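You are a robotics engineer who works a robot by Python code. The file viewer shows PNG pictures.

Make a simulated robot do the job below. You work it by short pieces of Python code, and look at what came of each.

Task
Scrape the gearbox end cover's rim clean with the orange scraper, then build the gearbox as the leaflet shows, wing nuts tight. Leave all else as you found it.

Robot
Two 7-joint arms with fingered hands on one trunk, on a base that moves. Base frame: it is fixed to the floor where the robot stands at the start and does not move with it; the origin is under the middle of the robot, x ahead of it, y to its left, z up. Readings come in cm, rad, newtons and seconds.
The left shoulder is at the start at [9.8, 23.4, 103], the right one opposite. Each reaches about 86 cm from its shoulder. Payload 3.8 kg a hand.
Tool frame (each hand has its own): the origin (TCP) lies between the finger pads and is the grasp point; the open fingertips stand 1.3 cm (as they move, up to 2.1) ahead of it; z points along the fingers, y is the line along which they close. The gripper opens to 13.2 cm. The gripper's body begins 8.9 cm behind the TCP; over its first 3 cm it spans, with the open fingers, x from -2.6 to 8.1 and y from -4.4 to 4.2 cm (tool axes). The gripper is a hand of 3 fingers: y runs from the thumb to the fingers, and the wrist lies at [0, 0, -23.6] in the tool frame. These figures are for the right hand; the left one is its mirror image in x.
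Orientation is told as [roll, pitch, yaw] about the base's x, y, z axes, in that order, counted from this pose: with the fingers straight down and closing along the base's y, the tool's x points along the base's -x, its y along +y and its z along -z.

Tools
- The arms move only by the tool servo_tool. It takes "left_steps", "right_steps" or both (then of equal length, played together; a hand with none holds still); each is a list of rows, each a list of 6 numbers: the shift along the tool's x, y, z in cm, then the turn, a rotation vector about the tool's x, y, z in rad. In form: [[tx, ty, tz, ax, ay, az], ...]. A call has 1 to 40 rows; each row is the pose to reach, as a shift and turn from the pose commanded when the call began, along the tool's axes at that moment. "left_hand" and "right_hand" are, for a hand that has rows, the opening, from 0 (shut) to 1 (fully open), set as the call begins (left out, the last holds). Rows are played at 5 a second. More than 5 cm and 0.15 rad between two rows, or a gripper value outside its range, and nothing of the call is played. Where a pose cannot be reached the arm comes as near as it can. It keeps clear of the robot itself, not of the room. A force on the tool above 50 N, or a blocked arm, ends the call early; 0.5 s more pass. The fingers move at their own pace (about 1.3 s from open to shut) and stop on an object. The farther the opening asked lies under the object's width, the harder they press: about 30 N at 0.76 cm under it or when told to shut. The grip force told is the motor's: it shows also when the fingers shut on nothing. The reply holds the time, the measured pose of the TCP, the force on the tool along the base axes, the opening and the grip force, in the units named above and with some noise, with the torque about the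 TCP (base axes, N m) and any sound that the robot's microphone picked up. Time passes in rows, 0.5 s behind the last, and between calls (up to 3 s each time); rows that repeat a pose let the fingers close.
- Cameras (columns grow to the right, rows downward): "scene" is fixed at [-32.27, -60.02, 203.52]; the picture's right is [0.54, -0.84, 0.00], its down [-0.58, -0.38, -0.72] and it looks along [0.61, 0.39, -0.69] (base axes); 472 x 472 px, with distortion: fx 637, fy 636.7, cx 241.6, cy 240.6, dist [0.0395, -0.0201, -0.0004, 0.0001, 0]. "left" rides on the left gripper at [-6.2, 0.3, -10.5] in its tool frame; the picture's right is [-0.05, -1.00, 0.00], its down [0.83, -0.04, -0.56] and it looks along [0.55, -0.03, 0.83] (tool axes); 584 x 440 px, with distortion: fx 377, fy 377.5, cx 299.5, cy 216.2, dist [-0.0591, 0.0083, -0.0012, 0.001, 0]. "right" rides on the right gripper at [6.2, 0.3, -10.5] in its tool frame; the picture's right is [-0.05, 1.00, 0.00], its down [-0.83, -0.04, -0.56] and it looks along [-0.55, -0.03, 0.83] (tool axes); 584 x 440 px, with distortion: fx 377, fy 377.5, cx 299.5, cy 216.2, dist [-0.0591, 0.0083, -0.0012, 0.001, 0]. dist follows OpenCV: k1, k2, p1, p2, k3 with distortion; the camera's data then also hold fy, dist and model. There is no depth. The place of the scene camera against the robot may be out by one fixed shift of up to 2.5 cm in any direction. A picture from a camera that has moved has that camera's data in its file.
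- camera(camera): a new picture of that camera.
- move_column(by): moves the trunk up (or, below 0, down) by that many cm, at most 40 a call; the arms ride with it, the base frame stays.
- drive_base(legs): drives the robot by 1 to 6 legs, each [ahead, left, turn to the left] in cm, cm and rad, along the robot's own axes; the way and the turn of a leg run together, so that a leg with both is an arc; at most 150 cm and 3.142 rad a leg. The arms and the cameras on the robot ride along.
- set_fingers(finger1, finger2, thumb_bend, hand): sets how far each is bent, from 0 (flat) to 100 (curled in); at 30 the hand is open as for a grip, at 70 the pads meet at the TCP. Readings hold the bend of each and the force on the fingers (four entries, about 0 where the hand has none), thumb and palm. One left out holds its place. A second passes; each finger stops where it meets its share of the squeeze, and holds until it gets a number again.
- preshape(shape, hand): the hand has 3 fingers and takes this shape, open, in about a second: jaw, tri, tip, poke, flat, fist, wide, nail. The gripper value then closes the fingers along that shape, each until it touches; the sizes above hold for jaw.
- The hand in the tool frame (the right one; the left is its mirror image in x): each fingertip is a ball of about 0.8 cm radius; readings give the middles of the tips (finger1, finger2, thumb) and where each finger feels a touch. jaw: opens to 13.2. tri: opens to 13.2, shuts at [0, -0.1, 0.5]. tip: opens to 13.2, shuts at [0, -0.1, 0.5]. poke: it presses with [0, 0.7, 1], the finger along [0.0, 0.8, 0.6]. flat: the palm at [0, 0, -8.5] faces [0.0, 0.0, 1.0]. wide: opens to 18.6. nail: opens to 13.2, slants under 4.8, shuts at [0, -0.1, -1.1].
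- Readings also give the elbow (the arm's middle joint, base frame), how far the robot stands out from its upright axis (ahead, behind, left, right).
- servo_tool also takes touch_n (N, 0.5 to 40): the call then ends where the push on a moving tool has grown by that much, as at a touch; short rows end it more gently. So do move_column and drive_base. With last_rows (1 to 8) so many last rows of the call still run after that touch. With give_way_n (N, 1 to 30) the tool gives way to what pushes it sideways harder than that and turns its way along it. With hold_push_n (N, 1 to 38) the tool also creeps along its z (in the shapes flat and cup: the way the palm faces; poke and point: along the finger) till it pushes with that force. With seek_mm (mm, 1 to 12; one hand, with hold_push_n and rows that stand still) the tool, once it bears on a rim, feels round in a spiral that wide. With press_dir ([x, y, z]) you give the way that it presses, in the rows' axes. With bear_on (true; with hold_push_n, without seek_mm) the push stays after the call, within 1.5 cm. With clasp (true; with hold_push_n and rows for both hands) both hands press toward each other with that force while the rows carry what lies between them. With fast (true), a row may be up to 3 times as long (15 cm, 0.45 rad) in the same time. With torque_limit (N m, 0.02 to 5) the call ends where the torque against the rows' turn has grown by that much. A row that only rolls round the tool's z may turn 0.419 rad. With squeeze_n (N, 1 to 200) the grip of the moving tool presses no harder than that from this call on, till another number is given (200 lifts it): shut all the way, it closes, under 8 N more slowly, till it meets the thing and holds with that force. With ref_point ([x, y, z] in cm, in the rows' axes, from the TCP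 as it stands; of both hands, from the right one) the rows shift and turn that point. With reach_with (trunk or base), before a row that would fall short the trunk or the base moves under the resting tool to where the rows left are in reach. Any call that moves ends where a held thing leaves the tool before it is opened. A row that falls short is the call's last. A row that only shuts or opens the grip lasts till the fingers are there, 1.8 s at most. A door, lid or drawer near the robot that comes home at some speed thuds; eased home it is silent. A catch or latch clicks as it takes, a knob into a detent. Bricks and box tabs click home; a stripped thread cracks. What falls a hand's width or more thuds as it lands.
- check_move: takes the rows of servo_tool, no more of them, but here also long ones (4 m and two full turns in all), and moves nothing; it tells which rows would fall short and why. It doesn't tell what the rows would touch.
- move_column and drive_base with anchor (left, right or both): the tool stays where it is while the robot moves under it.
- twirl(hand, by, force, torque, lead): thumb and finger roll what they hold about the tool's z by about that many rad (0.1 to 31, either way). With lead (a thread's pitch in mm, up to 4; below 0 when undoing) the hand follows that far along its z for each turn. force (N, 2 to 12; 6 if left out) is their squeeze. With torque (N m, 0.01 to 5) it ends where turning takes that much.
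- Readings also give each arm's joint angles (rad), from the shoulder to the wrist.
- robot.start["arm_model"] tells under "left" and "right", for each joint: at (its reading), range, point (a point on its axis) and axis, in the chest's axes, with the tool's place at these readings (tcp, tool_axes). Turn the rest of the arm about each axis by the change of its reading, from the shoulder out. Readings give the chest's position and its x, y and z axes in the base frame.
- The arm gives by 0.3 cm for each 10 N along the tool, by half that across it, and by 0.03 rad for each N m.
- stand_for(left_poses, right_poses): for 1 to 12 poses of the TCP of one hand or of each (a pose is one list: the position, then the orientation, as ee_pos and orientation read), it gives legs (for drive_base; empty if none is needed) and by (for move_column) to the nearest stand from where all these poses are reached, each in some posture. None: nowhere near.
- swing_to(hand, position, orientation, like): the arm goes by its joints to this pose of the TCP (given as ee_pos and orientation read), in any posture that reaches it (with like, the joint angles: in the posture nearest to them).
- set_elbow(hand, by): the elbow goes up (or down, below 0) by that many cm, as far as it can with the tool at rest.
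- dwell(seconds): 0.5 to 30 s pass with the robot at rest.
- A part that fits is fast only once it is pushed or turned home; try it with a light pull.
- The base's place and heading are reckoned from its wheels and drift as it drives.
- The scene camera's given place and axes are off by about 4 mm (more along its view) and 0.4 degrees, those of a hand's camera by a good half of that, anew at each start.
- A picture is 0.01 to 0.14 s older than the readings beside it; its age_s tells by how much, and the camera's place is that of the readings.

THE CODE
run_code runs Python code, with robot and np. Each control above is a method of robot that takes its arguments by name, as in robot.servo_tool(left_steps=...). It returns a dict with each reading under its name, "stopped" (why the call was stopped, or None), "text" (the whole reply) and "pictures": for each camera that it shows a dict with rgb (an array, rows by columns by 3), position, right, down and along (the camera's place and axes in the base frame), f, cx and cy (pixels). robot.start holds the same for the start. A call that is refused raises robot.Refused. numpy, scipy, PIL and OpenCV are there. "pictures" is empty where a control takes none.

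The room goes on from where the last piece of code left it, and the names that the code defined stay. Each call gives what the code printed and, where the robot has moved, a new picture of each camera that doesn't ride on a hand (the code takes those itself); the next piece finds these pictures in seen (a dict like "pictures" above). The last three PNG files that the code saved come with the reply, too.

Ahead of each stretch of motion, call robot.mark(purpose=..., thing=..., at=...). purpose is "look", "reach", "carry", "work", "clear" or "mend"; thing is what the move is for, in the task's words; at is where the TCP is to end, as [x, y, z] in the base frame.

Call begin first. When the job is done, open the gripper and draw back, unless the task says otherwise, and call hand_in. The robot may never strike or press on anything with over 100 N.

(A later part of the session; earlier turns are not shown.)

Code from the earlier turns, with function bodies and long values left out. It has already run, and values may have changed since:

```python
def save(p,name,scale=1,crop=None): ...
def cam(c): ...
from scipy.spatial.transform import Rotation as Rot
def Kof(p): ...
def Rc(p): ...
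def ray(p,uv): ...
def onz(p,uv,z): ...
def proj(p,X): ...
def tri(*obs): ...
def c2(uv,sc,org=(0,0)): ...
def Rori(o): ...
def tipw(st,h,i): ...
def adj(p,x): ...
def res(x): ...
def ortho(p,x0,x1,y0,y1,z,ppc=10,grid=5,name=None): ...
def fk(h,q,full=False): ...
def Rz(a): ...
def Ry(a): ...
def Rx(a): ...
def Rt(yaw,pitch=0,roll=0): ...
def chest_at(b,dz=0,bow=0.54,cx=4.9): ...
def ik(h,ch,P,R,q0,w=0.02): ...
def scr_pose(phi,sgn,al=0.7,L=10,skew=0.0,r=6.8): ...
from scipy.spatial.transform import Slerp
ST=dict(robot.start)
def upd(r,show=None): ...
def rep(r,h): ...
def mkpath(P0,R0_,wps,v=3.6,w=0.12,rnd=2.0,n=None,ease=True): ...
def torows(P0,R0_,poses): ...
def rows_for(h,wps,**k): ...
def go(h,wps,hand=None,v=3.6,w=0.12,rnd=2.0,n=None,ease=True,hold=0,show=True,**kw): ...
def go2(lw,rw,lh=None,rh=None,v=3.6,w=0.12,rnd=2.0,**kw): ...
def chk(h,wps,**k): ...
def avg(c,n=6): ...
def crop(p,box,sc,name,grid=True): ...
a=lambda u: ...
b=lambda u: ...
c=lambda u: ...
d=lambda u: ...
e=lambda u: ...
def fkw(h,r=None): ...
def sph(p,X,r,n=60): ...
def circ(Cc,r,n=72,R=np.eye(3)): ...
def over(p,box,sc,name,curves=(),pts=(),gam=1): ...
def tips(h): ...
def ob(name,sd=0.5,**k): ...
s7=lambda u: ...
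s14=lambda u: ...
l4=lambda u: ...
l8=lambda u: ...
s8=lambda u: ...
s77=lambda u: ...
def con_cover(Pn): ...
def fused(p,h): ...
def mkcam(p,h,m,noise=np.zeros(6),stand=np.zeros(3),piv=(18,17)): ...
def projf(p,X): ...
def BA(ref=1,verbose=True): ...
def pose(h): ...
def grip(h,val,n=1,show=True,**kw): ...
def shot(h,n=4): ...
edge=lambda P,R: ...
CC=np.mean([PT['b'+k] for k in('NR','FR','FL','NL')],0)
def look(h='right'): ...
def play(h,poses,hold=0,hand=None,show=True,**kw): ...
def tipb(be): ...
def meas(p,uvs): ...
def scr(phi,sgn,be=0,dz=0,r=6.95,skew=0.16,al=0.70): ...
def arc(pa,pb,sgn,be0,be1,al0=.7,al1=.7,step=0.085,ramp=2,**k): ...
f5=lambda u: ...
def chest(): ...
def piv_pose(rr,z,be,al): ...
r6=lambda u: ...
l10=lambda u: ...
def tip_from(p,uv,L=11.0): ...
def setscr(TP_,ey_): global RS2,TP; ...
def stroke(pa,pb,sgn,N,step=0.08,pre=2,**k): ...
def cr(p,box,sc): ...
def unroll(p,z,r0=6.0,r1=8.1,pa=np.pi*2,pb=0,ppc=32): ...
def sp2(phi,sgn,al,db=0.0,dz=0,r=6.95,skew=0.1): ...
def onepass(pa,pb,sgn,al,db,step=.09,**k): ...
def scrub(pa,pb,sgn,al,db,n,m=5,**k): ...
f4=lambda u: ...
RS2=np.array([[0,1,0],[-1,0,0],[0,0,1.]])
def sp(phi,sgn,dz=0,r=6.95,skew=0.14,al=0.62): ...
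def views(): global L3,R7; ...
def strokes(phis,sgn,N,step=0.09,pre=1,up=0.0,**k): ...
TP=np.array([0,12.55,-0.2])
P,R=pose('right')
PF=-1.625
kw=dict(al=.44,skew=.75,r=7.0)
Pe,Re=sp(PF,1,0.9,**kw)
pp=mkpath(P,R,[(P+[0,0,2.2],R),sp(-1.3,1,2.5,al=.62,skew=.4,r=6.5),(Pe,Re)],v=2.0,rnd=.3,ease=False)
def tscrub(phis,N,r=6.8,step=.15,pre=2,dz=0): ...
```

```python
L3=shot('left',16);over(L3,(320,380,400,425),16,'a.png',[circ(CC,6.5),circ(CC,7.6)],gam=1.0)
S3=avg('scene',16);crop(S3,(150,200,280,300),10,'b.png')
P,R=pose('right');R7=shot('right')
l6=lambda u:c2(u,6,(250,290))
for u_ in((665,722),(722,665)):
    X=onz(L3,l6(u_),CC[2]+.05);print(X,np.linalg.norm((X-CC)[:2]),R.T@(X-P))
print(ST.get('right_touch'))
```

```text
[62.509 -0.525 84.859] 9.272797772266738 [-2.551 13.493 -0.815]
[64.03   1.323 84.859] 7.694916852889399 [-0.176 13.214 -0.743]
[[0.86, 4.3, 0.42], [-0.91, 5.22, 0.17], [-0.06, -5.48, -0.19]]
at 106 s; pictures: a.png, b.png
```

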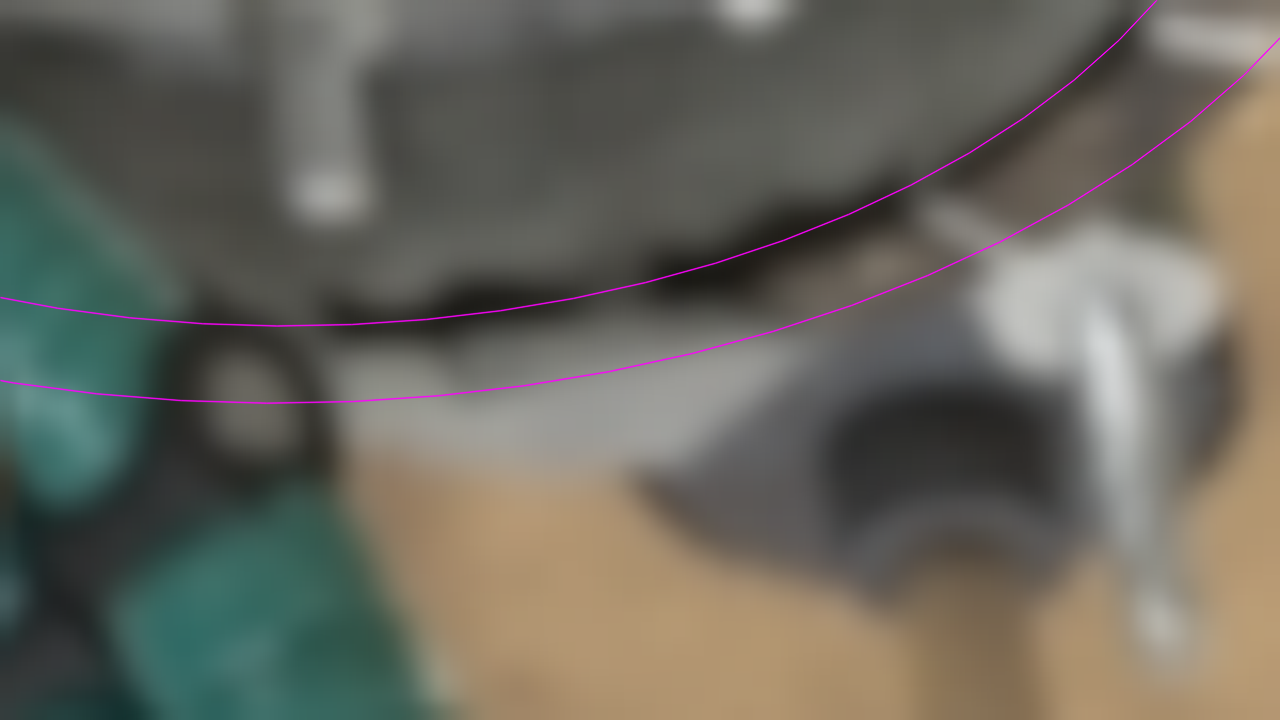

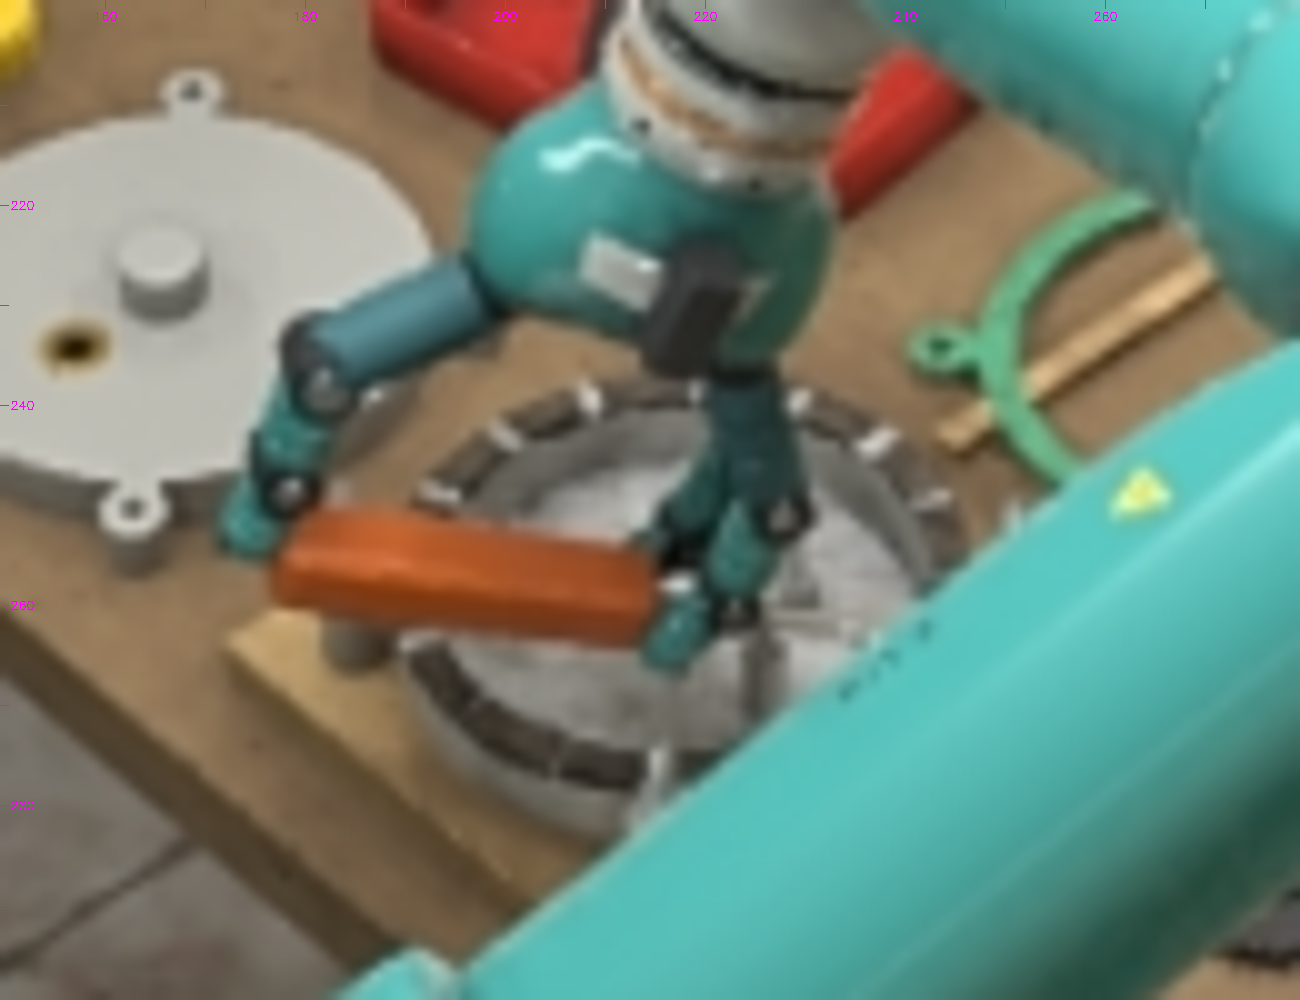

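```python
def setlen(tp,butt=(0.2,-5.3,0.45)):
    global TP,RS2
    TP=np.array(tp,float);ex=np.array(butt)-TP;ex/=np.linalg.norm(ex);ey=np.array([1.,0,0]);ey-=ex*(ex@ey);ey/=np.linalg.norm(ey);RS2=np.stack([ex,ey,np.cross(ex,ey)],1)
setlen([-1.15,13.15,-0.3])
P,R=pose('right');kw=dict(al=.42,skew=.85,r=7.05)
pp=[(P+[0,0,.7],R),(P+[0,0,1.3],R),sp(PF+.1,1,1.2,**kw),sp(PF,1,.9,**kw)]
robot.mark(purpose='mend',thing="gearbox end cover's rim",at=pp[-1][0].tolist())
r=play('right',pp+[sp(PF,1,dz,**kw) for dz in(.5,.2,-.1,-.35,-.6)],touch_n=3)
P,R=pose('right');L3=shot('left',16);over(L3,(320,380,400,425),16,'a.png',[circ(CC,6.5),circ(CC,7.6),np.array([P+R@(TP+s*RS2[:,1]) for s in(-1,1)])]);print(P+R@TP)
```

```text
t 109.3 stopped: stopped in row 9 (right hand): the force on the tool changed by as much as was asked; the commanded pose now lies on the row's line, as far along as the tool got
  right P [54.24, 11.24, 90.15] o [-0.47, 0.03, -2.404] F [0.1, 0.1, -1.2] T [-0.1, -0.1, 0.02] open 8.2 grip 30.3 ff [43.0, 45.7, 0.0, 0.0, 27.0, 0.0] 
    tips [[1.14, 4.36, 0.57], [-1.27, 5.29, 0.49], [0.01, -5.97, 0.18]] q [2.501, 0.929, -1.703, 1.909, 2.423, -1.119, 1.84] el [47.47, -23.19, 117.79]
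  | right joints allow a turn about the tool's z of: [1.571, -5.236]
  | stopped in row 9 (right hand): the force on the tool changed by as much as was asked; the commanded pose now lies on the row's line, as far along as the tool got
[61.482  1.852 84.449]
at 109 s; pictures: scene, a.png
```

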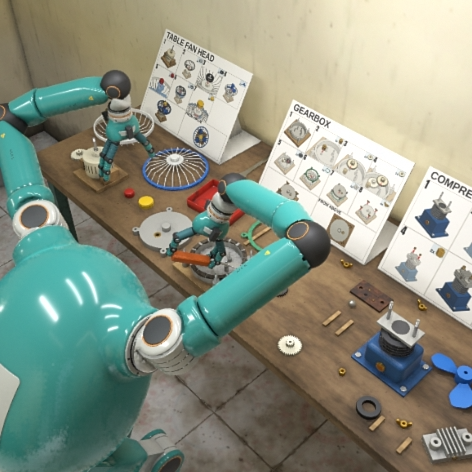

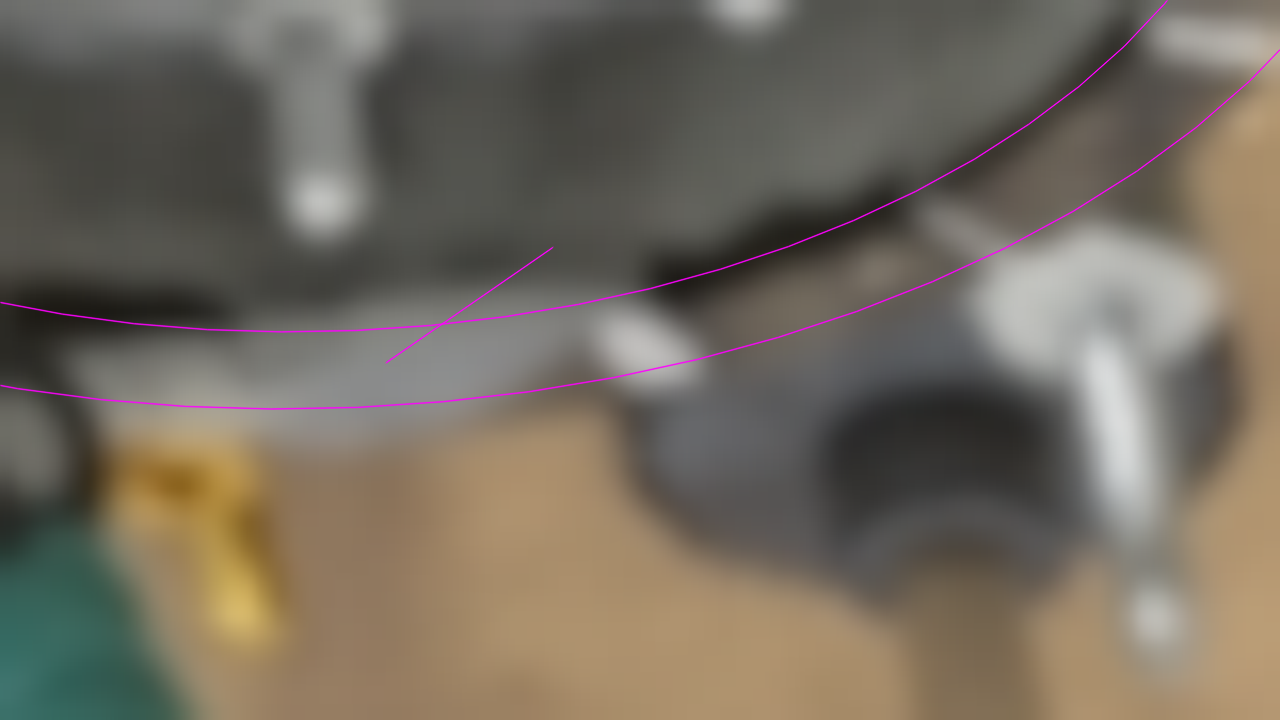

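```python
P,R=pose('right');u_=-(R@RS2[:,0]);u_[2]=0;u_/=np.linalg.norm(u_)
seq=[0,0]+[-.3,-.7,-.1,.5]*6+[0,-.7]
pp=[(P+u_*s,R) for s in seq]
robot.mark(purpose='work',thing="gearbox end cover's rim",at=pp[-1][0].tolist())
r=play('right',pp,hold_push_n=6,press_dir=(R.T@[0,0,-1.]).tolist())
P,R=pose('right');L3=shot('left',16);over(L3,(320,380,400,425),16,'a.png',[circ(CC,6.5),circ(CC,7.6)]);print(P+R@TP)
```

```text
t 115.4 stopped: None
  right P [54.13, 11.67, 89.77] o [-0.449, 0.029, -2.407] F [0.9, -1.5, 5.3] T [-0.51, -0.4, 0.02] open 8.18 grip 30.1 ff [39.7, 46.2, 0.0, 0.0, 27.6, 0.1] 
    tips [[1.14, 4.36, 0.57], [-1.27, 5.29, 0.49], [0.01, -5.97, 0.18]] q [2.491, 0.918, -1.684, 1.927, 2.386, -1.112, 1.883] el [47.56, -22.33, 117.07]
  | right joints allow a turn about the tool's z of: [1.396, -5.236]
[61.31   2.173 84.301]
at 115 s; pictures: scene, a.png
```

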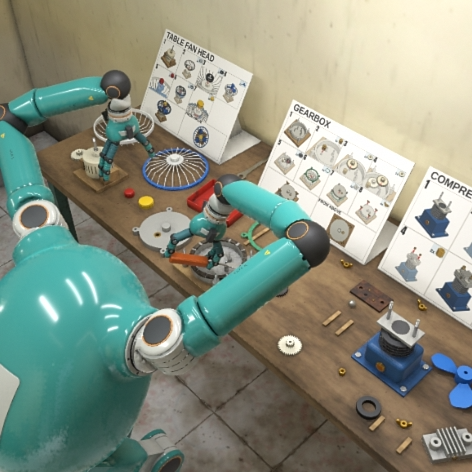

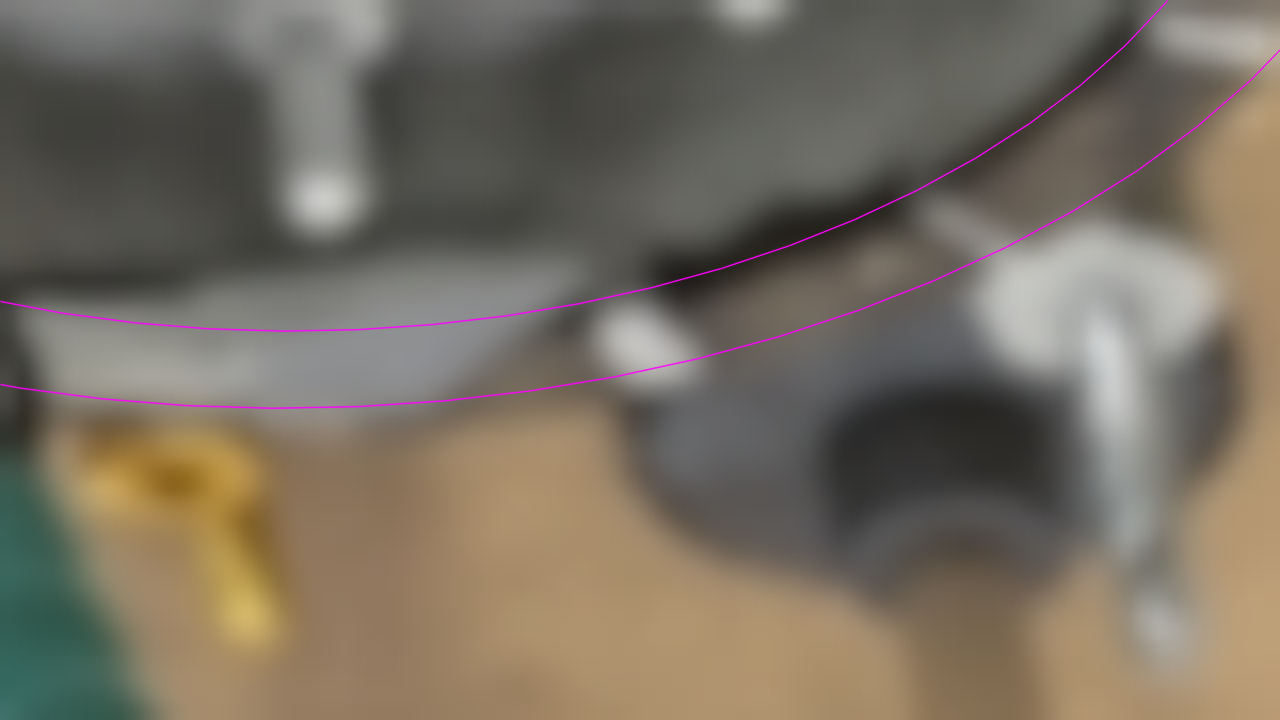

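```python
setlen([-1.15,13.15,-0.6])
P,R=pose('right');kw=dict(al=.80,skew=.05,r=6.95)
pp=mkpath(P,R,[(P+[0,0,1.2],R),sp(PF,1,.9,**kw)],v=2.0,rnd=.2,ease=False)
print(robot.check_move(right_steps=torows(P,R,pp))['text'][:200])
robot.mark(purpose='mend',thing="gearbox end cover's rim",at=pp[-1][0].tolist())
r=play('right',pp+[sp(PF,1,dz,**kw) for dz in(.5,.2,-.1,-.35,-.6)],touch_n=3)
def lview(name='a.png',box=(310,375,400,435),sc=14):
    global L3
    P,R=pose('right');L3=shot('left',12);over(L3,box,sc,name,[circ(CC,6.5),circ(CC,7.6),np.array([P+R@(TP+s*RS2[:,1]) for s in(-1,1)])]);print('tip',P+R@TP)
lview()
```

```text
every row is in reach
right fingertips at the last pose, as now bent (base frame): [[54.9, 4.2, 91.4], [55.5, 1.9, 90.6], [48.4, 2.8, 99.3]]
t 121.0 stopped: stopped in row 13 (right hand): the force on the tool changed by as much as was asked; the commanded pose now lies on the row's line, as far along as the tool got
  right P [52.56, 2.84, 94.55] o [-0.87, 0.065, -1.622] F [-1.0, 0.7, -0.3] T [-0.05, -0.09, 0.04] open 8.21 grip 29.7 ff [44.6, 48.2, 0.0, 0.0, 27.6, 0.1] 
    tips [[1.14, 4.36, 0.57], [-1.18, 5.34, 0.58], [0.01, -5.97, 0.18]] q [2.279, 0.815, -1.524, 1.513, 2.608, -1.901, 1.059] el [50.51, -21.34, 111.69]
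  | right joints allow a turn about the tool's z of: [2.269, -4.189]
  | stopped in row 13 (right hand): the force on the tool changed by as much as was asked; the commanded pose now lies on the row's line, as far along as the tool got
tip [61.37   1.862 84.879]
at 121 s; pictures: scene, a.png
```

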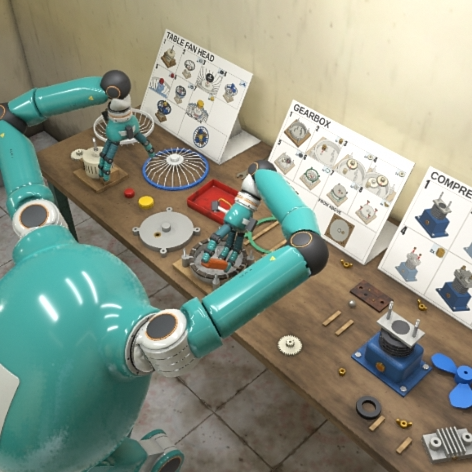

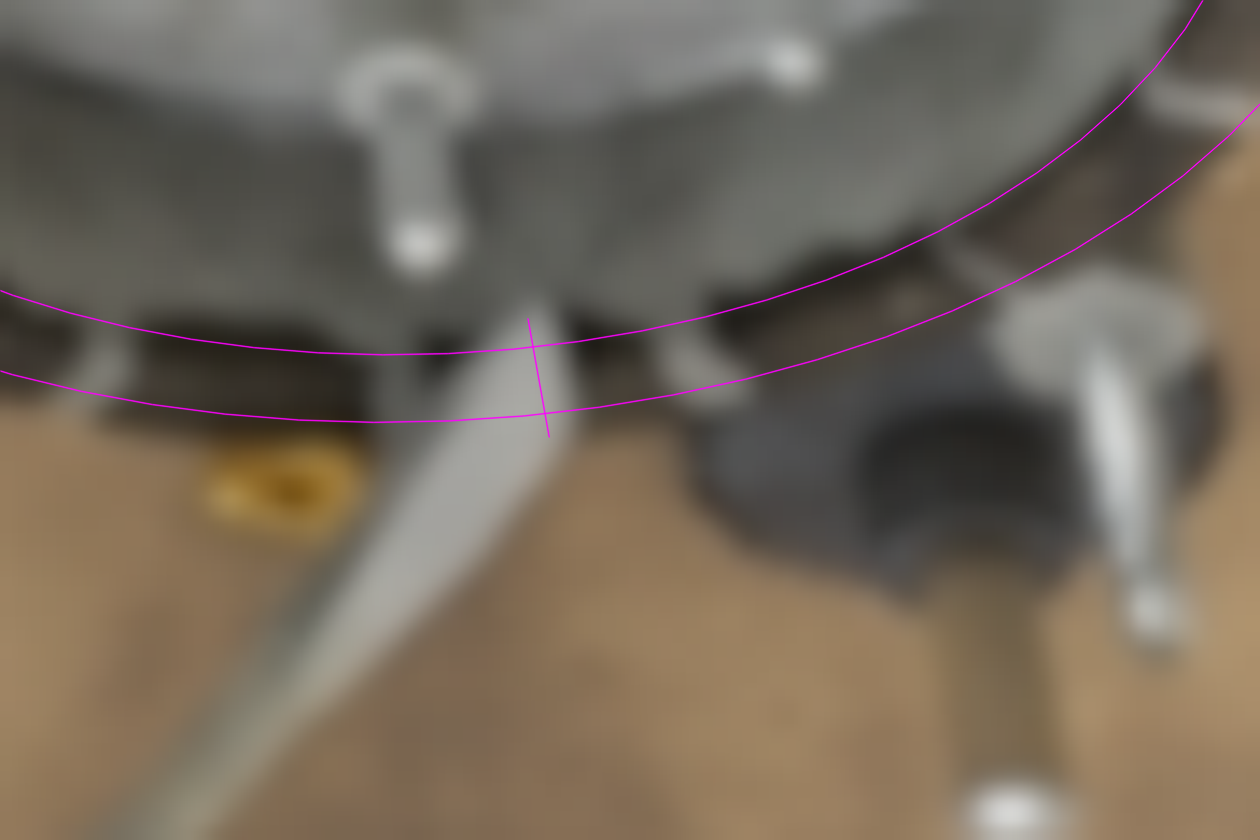

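```python
P,R=pose('right');u_=-(R@RS2[:,0]);u_[2]=0;u_/=np.linalg.norm(u_)
seq=[0,0]+[-1.8,0,1.6,0]*5+[-1.8]
pp=[(P+u_*s,R) for s in seq]
robot.mark(purpose='work',thing="gearbox end cover's rim",at=pp[-1][0].tolist())
r=play('right',pp,hold_push_n=8,press_dir=(R.T@[0,0,-1.]).tolist());lview()
```

```text
t 126.1 stopped: None
  right P [50.64, 3.09, 94.06] o [-0.845, 0.064, -1.618] F [0.8, -0.1, 5.0] T [-0.11, -0.69, -0.01] open 8.06 grip 30.5 ff [38.7, 46.4, 0.1, 0.0, 27.8, 0.0] 
    tips [[1.17, 4.08, 0.63], [-1.25, 5.12, 0.61], [0.01, -6.04, 0.1]] q [2.225, 0.843, -1.436, 1.613, 2.571, -1.869, 1.143] el [50.36, -22.35, 110.35]
  | right joints allow a turn about the tool's z of: [2.269, -4.363]
tip [59.744  2.129 84.616]
at 126 s; pictures: scene, a.png
```

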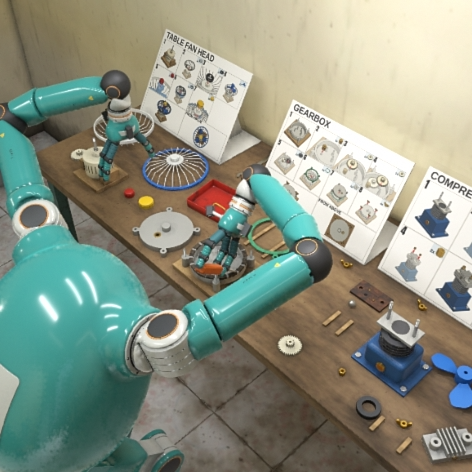

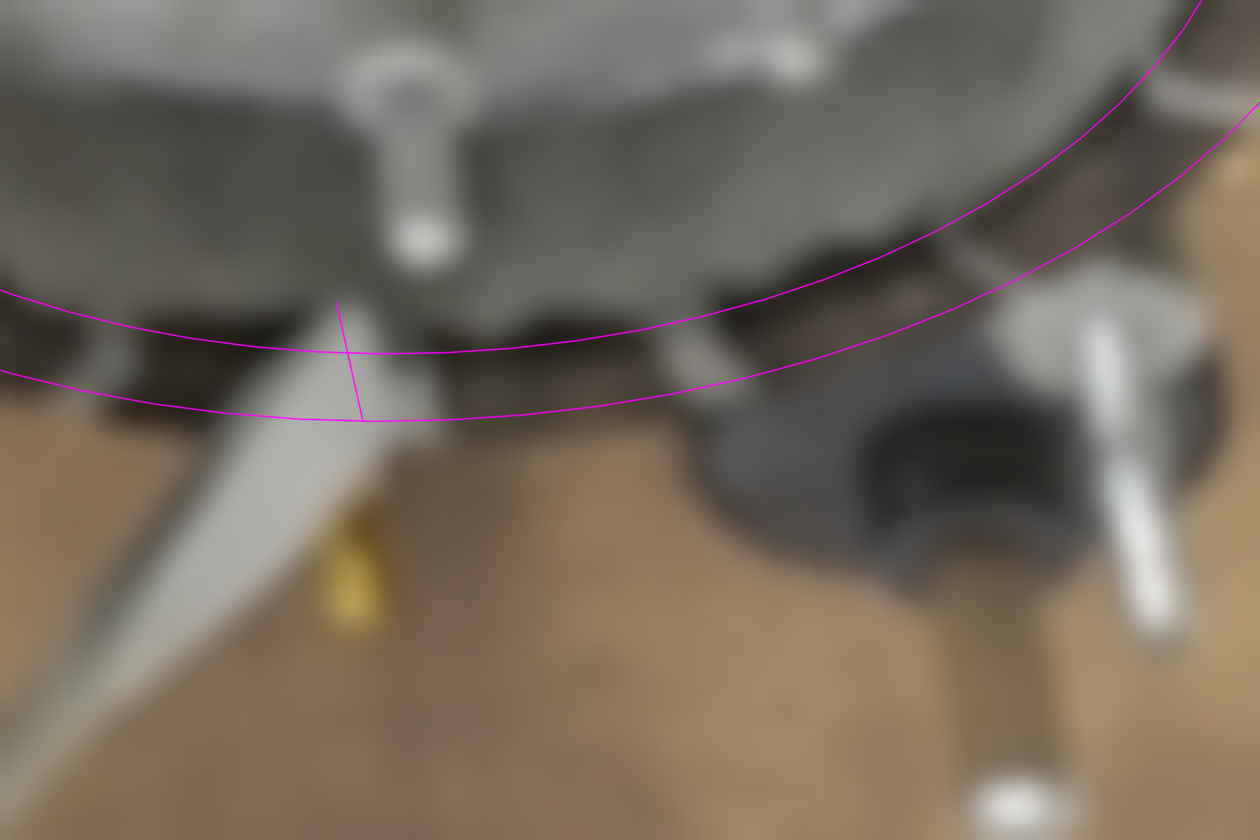

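```python
L3=shot('left',12);over(L3,(250,290,440,440),6,'l.png')
q=np.array(ST['right_joint angles'])
for ph,sg,al in((-1.3,1,.8),(-0.05,-1,1.0),(-0.05,-1,1.2),(-0.05,-1,1.4)):
    P_,R_=sp(ph,sg,al=al,skew=0);q,er,el=ik('right',chest(),P_,R_,q);print(ph,al,q,round(er,2),el.round(),'wrist',(P_-23.6*R_[:,2]).round(),'tcp',P_.round())
print(r['text'])
```

```text
-1.3 0.8 [ 2.627  0.604 -2.087  1.367  2.677 -1.939  0.397] 0.0 [ 50. -13. 120.] wrist [ 72.   5. 110.] tcp [55. -0. 94.]
-0.05 1.0 [ 2.118  0.977 -1.394  1.649  2.551 -0.752  2.063] 0.0 [ 48. -27. 108.] wrist [ 68.  -5. 108.] tcp [69. 15. 96.]
-0.05 1.2 [ 1.835  1.003 -1.096  1.664  2.544 -0.793  1.978] 0.0 [ 46. -29. 102.] wrist [ 68.  -9. 104.] tcp [69. 13. 97.]
-0.05 1.4 [ 1.562  0.951 -0.803  1.648  2.544 -0.866  1.891] 0.0 [ 44. -30.  95.] wrist [ 68. -13. 101.] tcp [69. 10. 98.]
time: 126.1
left_ee_pos: [65.94, 39.93, 100.31]
left_orientation: [0.002, -0.004, 1.246]
left_contact_force: [0.6, -0.1, -0.2]
left_torque: [0.0, -0.03, -0.01]
left_opening: 13.21
left_finger_force: 0.1
left_shape: jaw
left_bend: [30.0, 30.0, 30.0]
left_finger forces: [0.0, 0.0, 0.1, 0.0, 0.0, 0.0]
left_fingertips: [[-1.14, 7.42, 0.51], [1.25, 7.38, 0.51], [-0.02, -7.59, 0.43]]
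left_joint angles: [2.347, 1.754, -1.29, 1.995, -1.105, 1.861, 0.742]
left_elbow: [50.12, 63.38, 114.23]
right_ee_pos: [50.64, 3.09, 94.06]
right_orientation: [-0.845, 0.064, -1.618]
right_contact_force: [0.8, -0.1, 5.0]
right_torque: [-0.11, -0.69, -0.01]
right_opening: 8.06
right_finger_force: 30.5
right_shape: jaw
right_bend: [50.0, 44.0, 44.0]
right_finger forces: [38.7, 46.4, 0.1, 0.0, 27.8, 0.0]
right_fingertips: [[1.17, 4.08, 0.63], [-1.25, 5.12, 0.61], [0.01, -6.04, 0.1]]
right_touch: [[0.88, 4.37, 0.2], [-0.91, 5.12, 0.09], [-0.01, -5.49, -0.09]]
right_joint angles: [2.225, 0.843, -1.436, 1.613, 2.571, -1.869, 1.143]
right_elbow: [50.36, -22.35, 110.35]
right joints allow a turn about the tool's z of: [2.269, -4.363]
trunk travel left (down, up): [-32.9, 15.3]
robot x, y, heading: [18.19, 17.44, -0.23]
stands out: [58.1, 28.2, 59.2, 37.9]
chest position: [22.99, 16.16, 102.95]
chest axes: [[0.8376, -0.1957, -0.5101], [0.2275, 0.9738, -0.0001], [0.4967, -0.116, 0.8601]]
at 126 s; pictures: l.png
```

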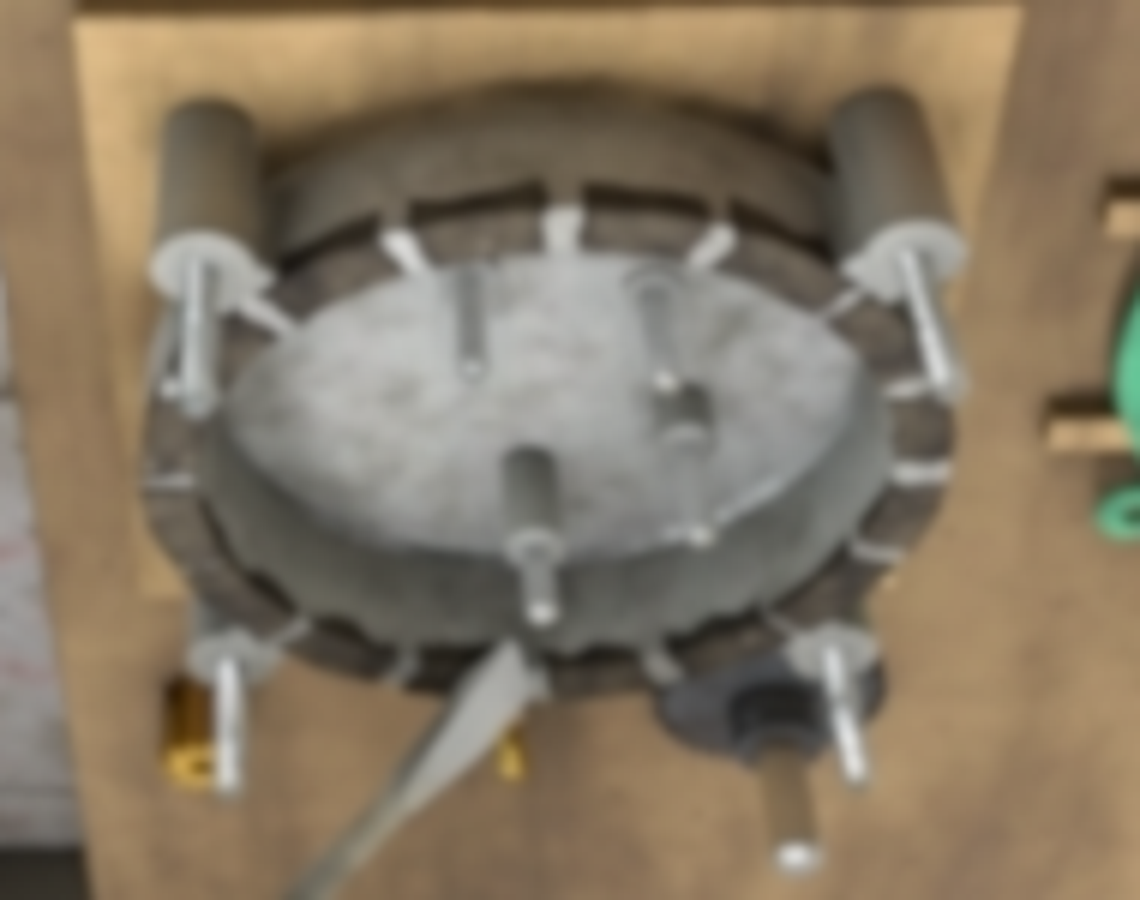

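```python
setlen([-1.15,13.1,-0.65])
P,R=pose('right');kw=dict(al=1.2,skew=0.0,r=7.0);PF=-0.05
Pe,Re=sp(PF,-1,.9,**kw);Pm,_=sp(PF,-1,4.2,**kw);Rh=Slerp([0,1],Rot.from_matrix([R,Re]))(0.5).as_matrix()
pp=mkpath(P,R,[(P+[0,0,4.0],R),(np.array([64,6,89.5])-Rh@TP,Rh),(Pm,Re),(Pe,Re)],v=3.2,rnd=1)
for p_,r_ in pp: print((p_+r_@TP).round(1),end=' ')
print(robot.check_move(right_steps=torows(P,R,pp))['text'][:200])
robot.mark(purpose='mend',thing="gearbox end cover's rim",at=pp[-1][0].tolist())
r=play('right',pp);r=play('right',[sp(PF,-1,dz,**kw) for dz in(.5,.2,-.1,-.35,-.6)],touch_n=3)
lview(box=(350,320,440,410),sc=11)
```

```text
[59.7  2.1 85.8] [59.8  2.2 88. ] [60.4  2.4 88.8] [61.2  2.8 88.9] [61.9  3.3 89. ] [62.5  3.9 89.1] [63.   4.5 89.2] [63.5  5.1 89.4] [64.   5.8 89.5] [64.7  6.1 89.4] [65.4  6.2 89.3] [66.1  6.4 89.2] [66.8  6.8 89.1] [67.5  7.2 89.1] [68.2  7.7 89. ] [68.7  8.3 88.7] [68.9  8.4 86.9] [68.9  8.4 85.7] every row is in reach
right fingertips at the last pose, as now bent (base frame): [[70.9, 12.3, 93.3], [68.5, 12.0, 92.3], [69.3, 15.0, 103.1]]
t 130.1 stopped: None
  right P [69.45, 13.0, 97.26] o [-1.263, 0.038, 3.114] F [-0.2, 0.2, -1.1] T [-0.03, -0.01, -0.03] open 8.18 grip 29.5 ff [41.0, 47.0, 0.0, 0.0, 25.7, 0.0] 
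    tips [[1.24, 4.24, 0.64], [-1.22, 5.2, 0.54], [0.03, -6.01, 0.16]] q [1.759, 0.965, -0.974, 1.656, 2.438, -0.848, 2.082] el [46.56, -29.05, 99.56]
  | right joints allow a turn about the tool's z of: [1.222, -5.411]
t 131.5 stopped: stopped in row 5 (right hand): the force on the tool changed by as much as was asked; the commanded pose now lies on the row's line, as far along as the tool got
  right P [69.54, 13.0, 97.26] o [-1.256, 0.069, 3.114] F [-0.6, -0.6, -0.3] T [-0.02, 0.03, 0.0] open 8.18 grip 30.0 ff [40.5, 46.7, 0.1, 0.0, 26.4, 0.0] 
    tips [[1.11, 4.07, 0.55], [-1.22, 5.2, 0.54], [0.03, -6.01, 0.16]] q [1.758, 0.967, -0.972, 1.662, 2.417, -0.84, 2.068] el [46.33, -29.06, 99.82]
  | right joints allow a turn about the tool's z of: [1.222, -5.411]
  | stopped in row 5 (right hand): the force on the tool changed by as much as was asked; the commanded pose now lies on the row's line, as far along as the tool got
tip [69.049  8.296 84.954]
at 131 s; pictures: scene, a.png
```

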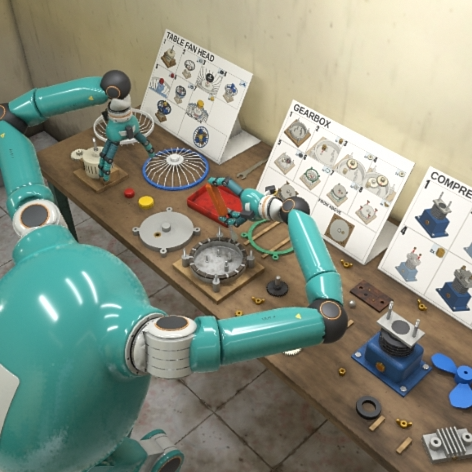

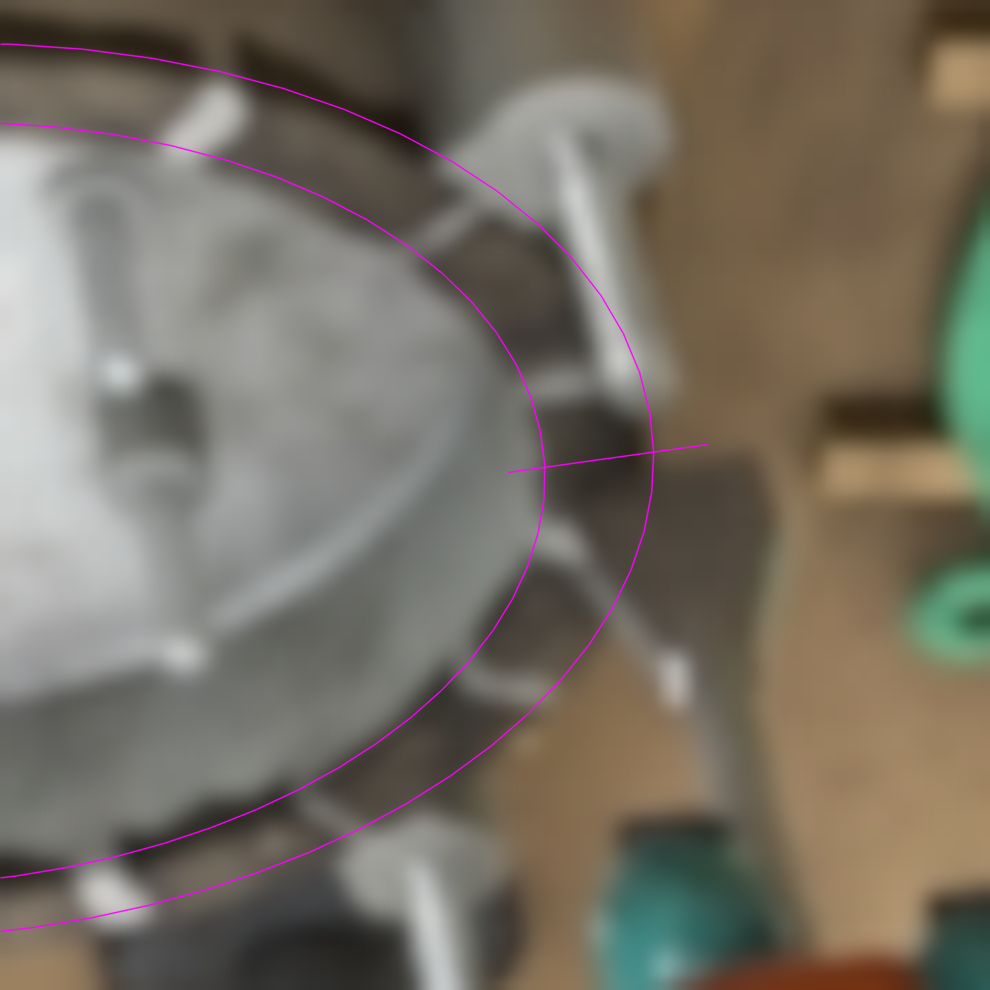

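```python
setlen([-0.7,13.1,-0.65])
P,R=pose('right');u_=-(R@RS2[:,0]);u_[2]=0;u_/=np.linalg.norm(u_);u_=np.array([-0.05,-1,0.])
P1=P+[-0.55,0,0]
seq=[0,0,-.7]+[-1.4,-.4,.6,1.6,.6,-.4]*3+[-1.4]
pp=[(P1+u_*s,R) for s in seq]
robot.mark(purpose='work',thing="gearbox end cover's rim",at=pp[-1][0].tolist())
r=play('right',pp,hold_push_n=20,press_dir=(R.T@[0,0,-1.]).tolist());lview(box=(350,320,440,410),sc=11)
```

```text
t 136.4 stopped: None
  right P [69.18, 14.27, 95.94] o [-1.221, 0.081, 3.118] F [-0.9, -3.4, 12.2] T [-1.36, 0.08, -0.06] open 7.58 grip 30.3 ff [24.2, 33.3, 0.0, 0.0, 32.4, 0.0] 
    tips [[1.25, 3.42, 0.39], [-1.21, 4.88, 0.36], [0.05, -6.21, 0.31]] q [1.754, 0.939, -0.976, 1.679, 2.339, -0.829, 2.115] el [46.75, -28.61, 98.99]
  | right joints allow a turn about the tool's z of: [1.222, -5.236]
tip [69.285  9.146 83.841]
at 136 s; pictures: scene, a.png
```

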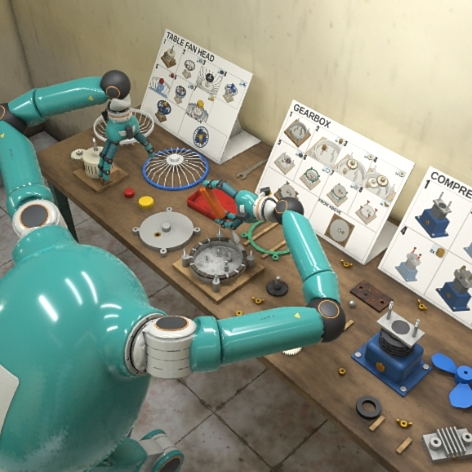

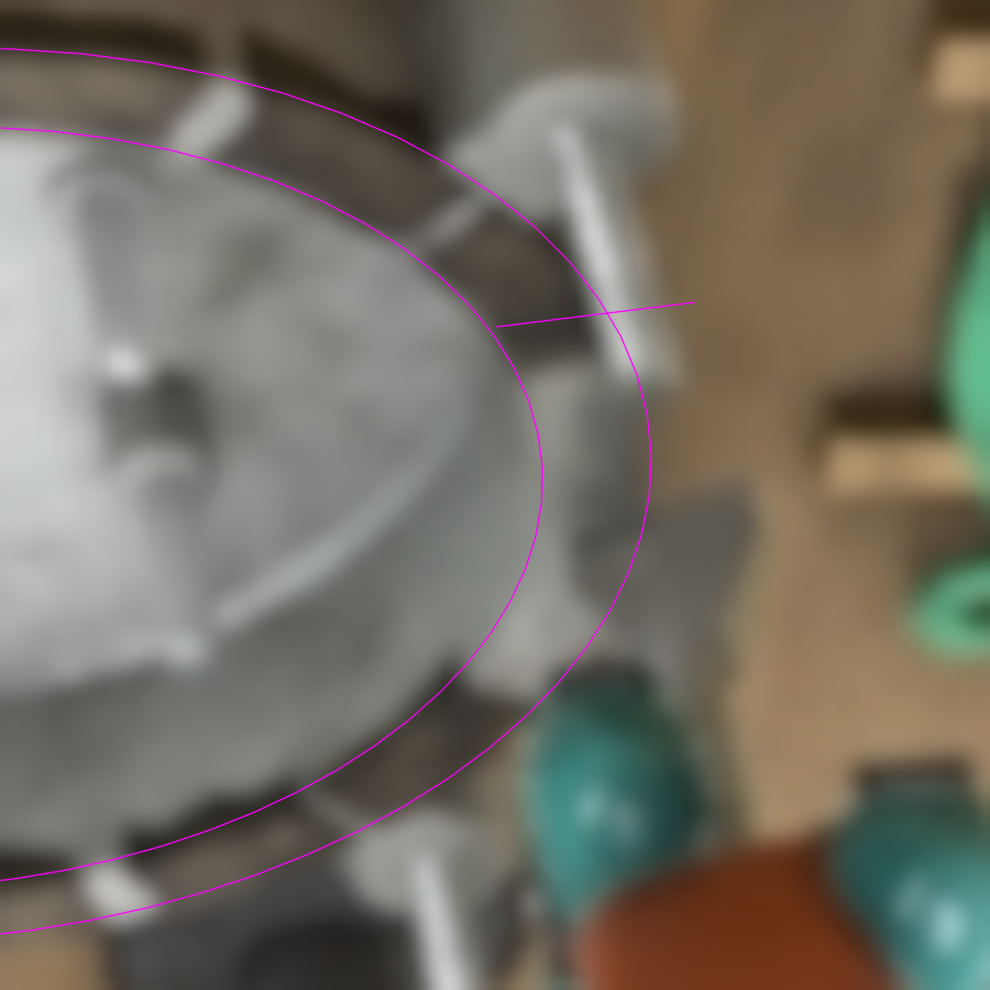

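```python
R7=shot('right');save(R7,'a.png',2);print(r['right_touch'])
P,R=pose('right')
robot.mark(purpose='work',thing="gearbox end cover's rim",at=(P+[0,0,1.6]).tolist())
r=play('right',[(P+[0,0,.6],R),(P+[0,0,1.2],R),(P+[0,0,1.6],R)]);print(r['right_touch'])
R7=shot('right');save(R7,'r.png',2);lview('l.png',box=(330,310,440,440),sc=8)
```

```text
[[0.91, 4.42, -0.79], [-0.75, 6.01, -1.36], [0.01, -5.65, 0.12]]
t 137.4 stopped: None
  right P [69.0, 14.37, 96.81] o [-1.253, 0.075, 3.121] F [0.1, -0.1, -0.2] T [0.0, -0.03, -0.02] open 7.74 grip 30.5 ff [26.0, 34.1, 0.0, 0.0, 29.2, 0.1] 
    tips [[1.16, 3.78, 0.48], [-1.15, 5.15, 0.45], [-0.01, -5.86, 0.32]] q [1.742, 0.934, -0.949, 1.679, 2.358, -0.829, 2.107] el [46.77, -28.63, 98.76]
  | right joints allow a turn about the tool's z of: [1.222, -5.411]
[[0.95, 4.69, -0.82], [-0.9, 5.37, -0.47], [-0.04, -5.3, 0.18]]
tip [69.178  9.652 84.587]
at 137 s; pictures: scene, a.png, r.png, l.png
```

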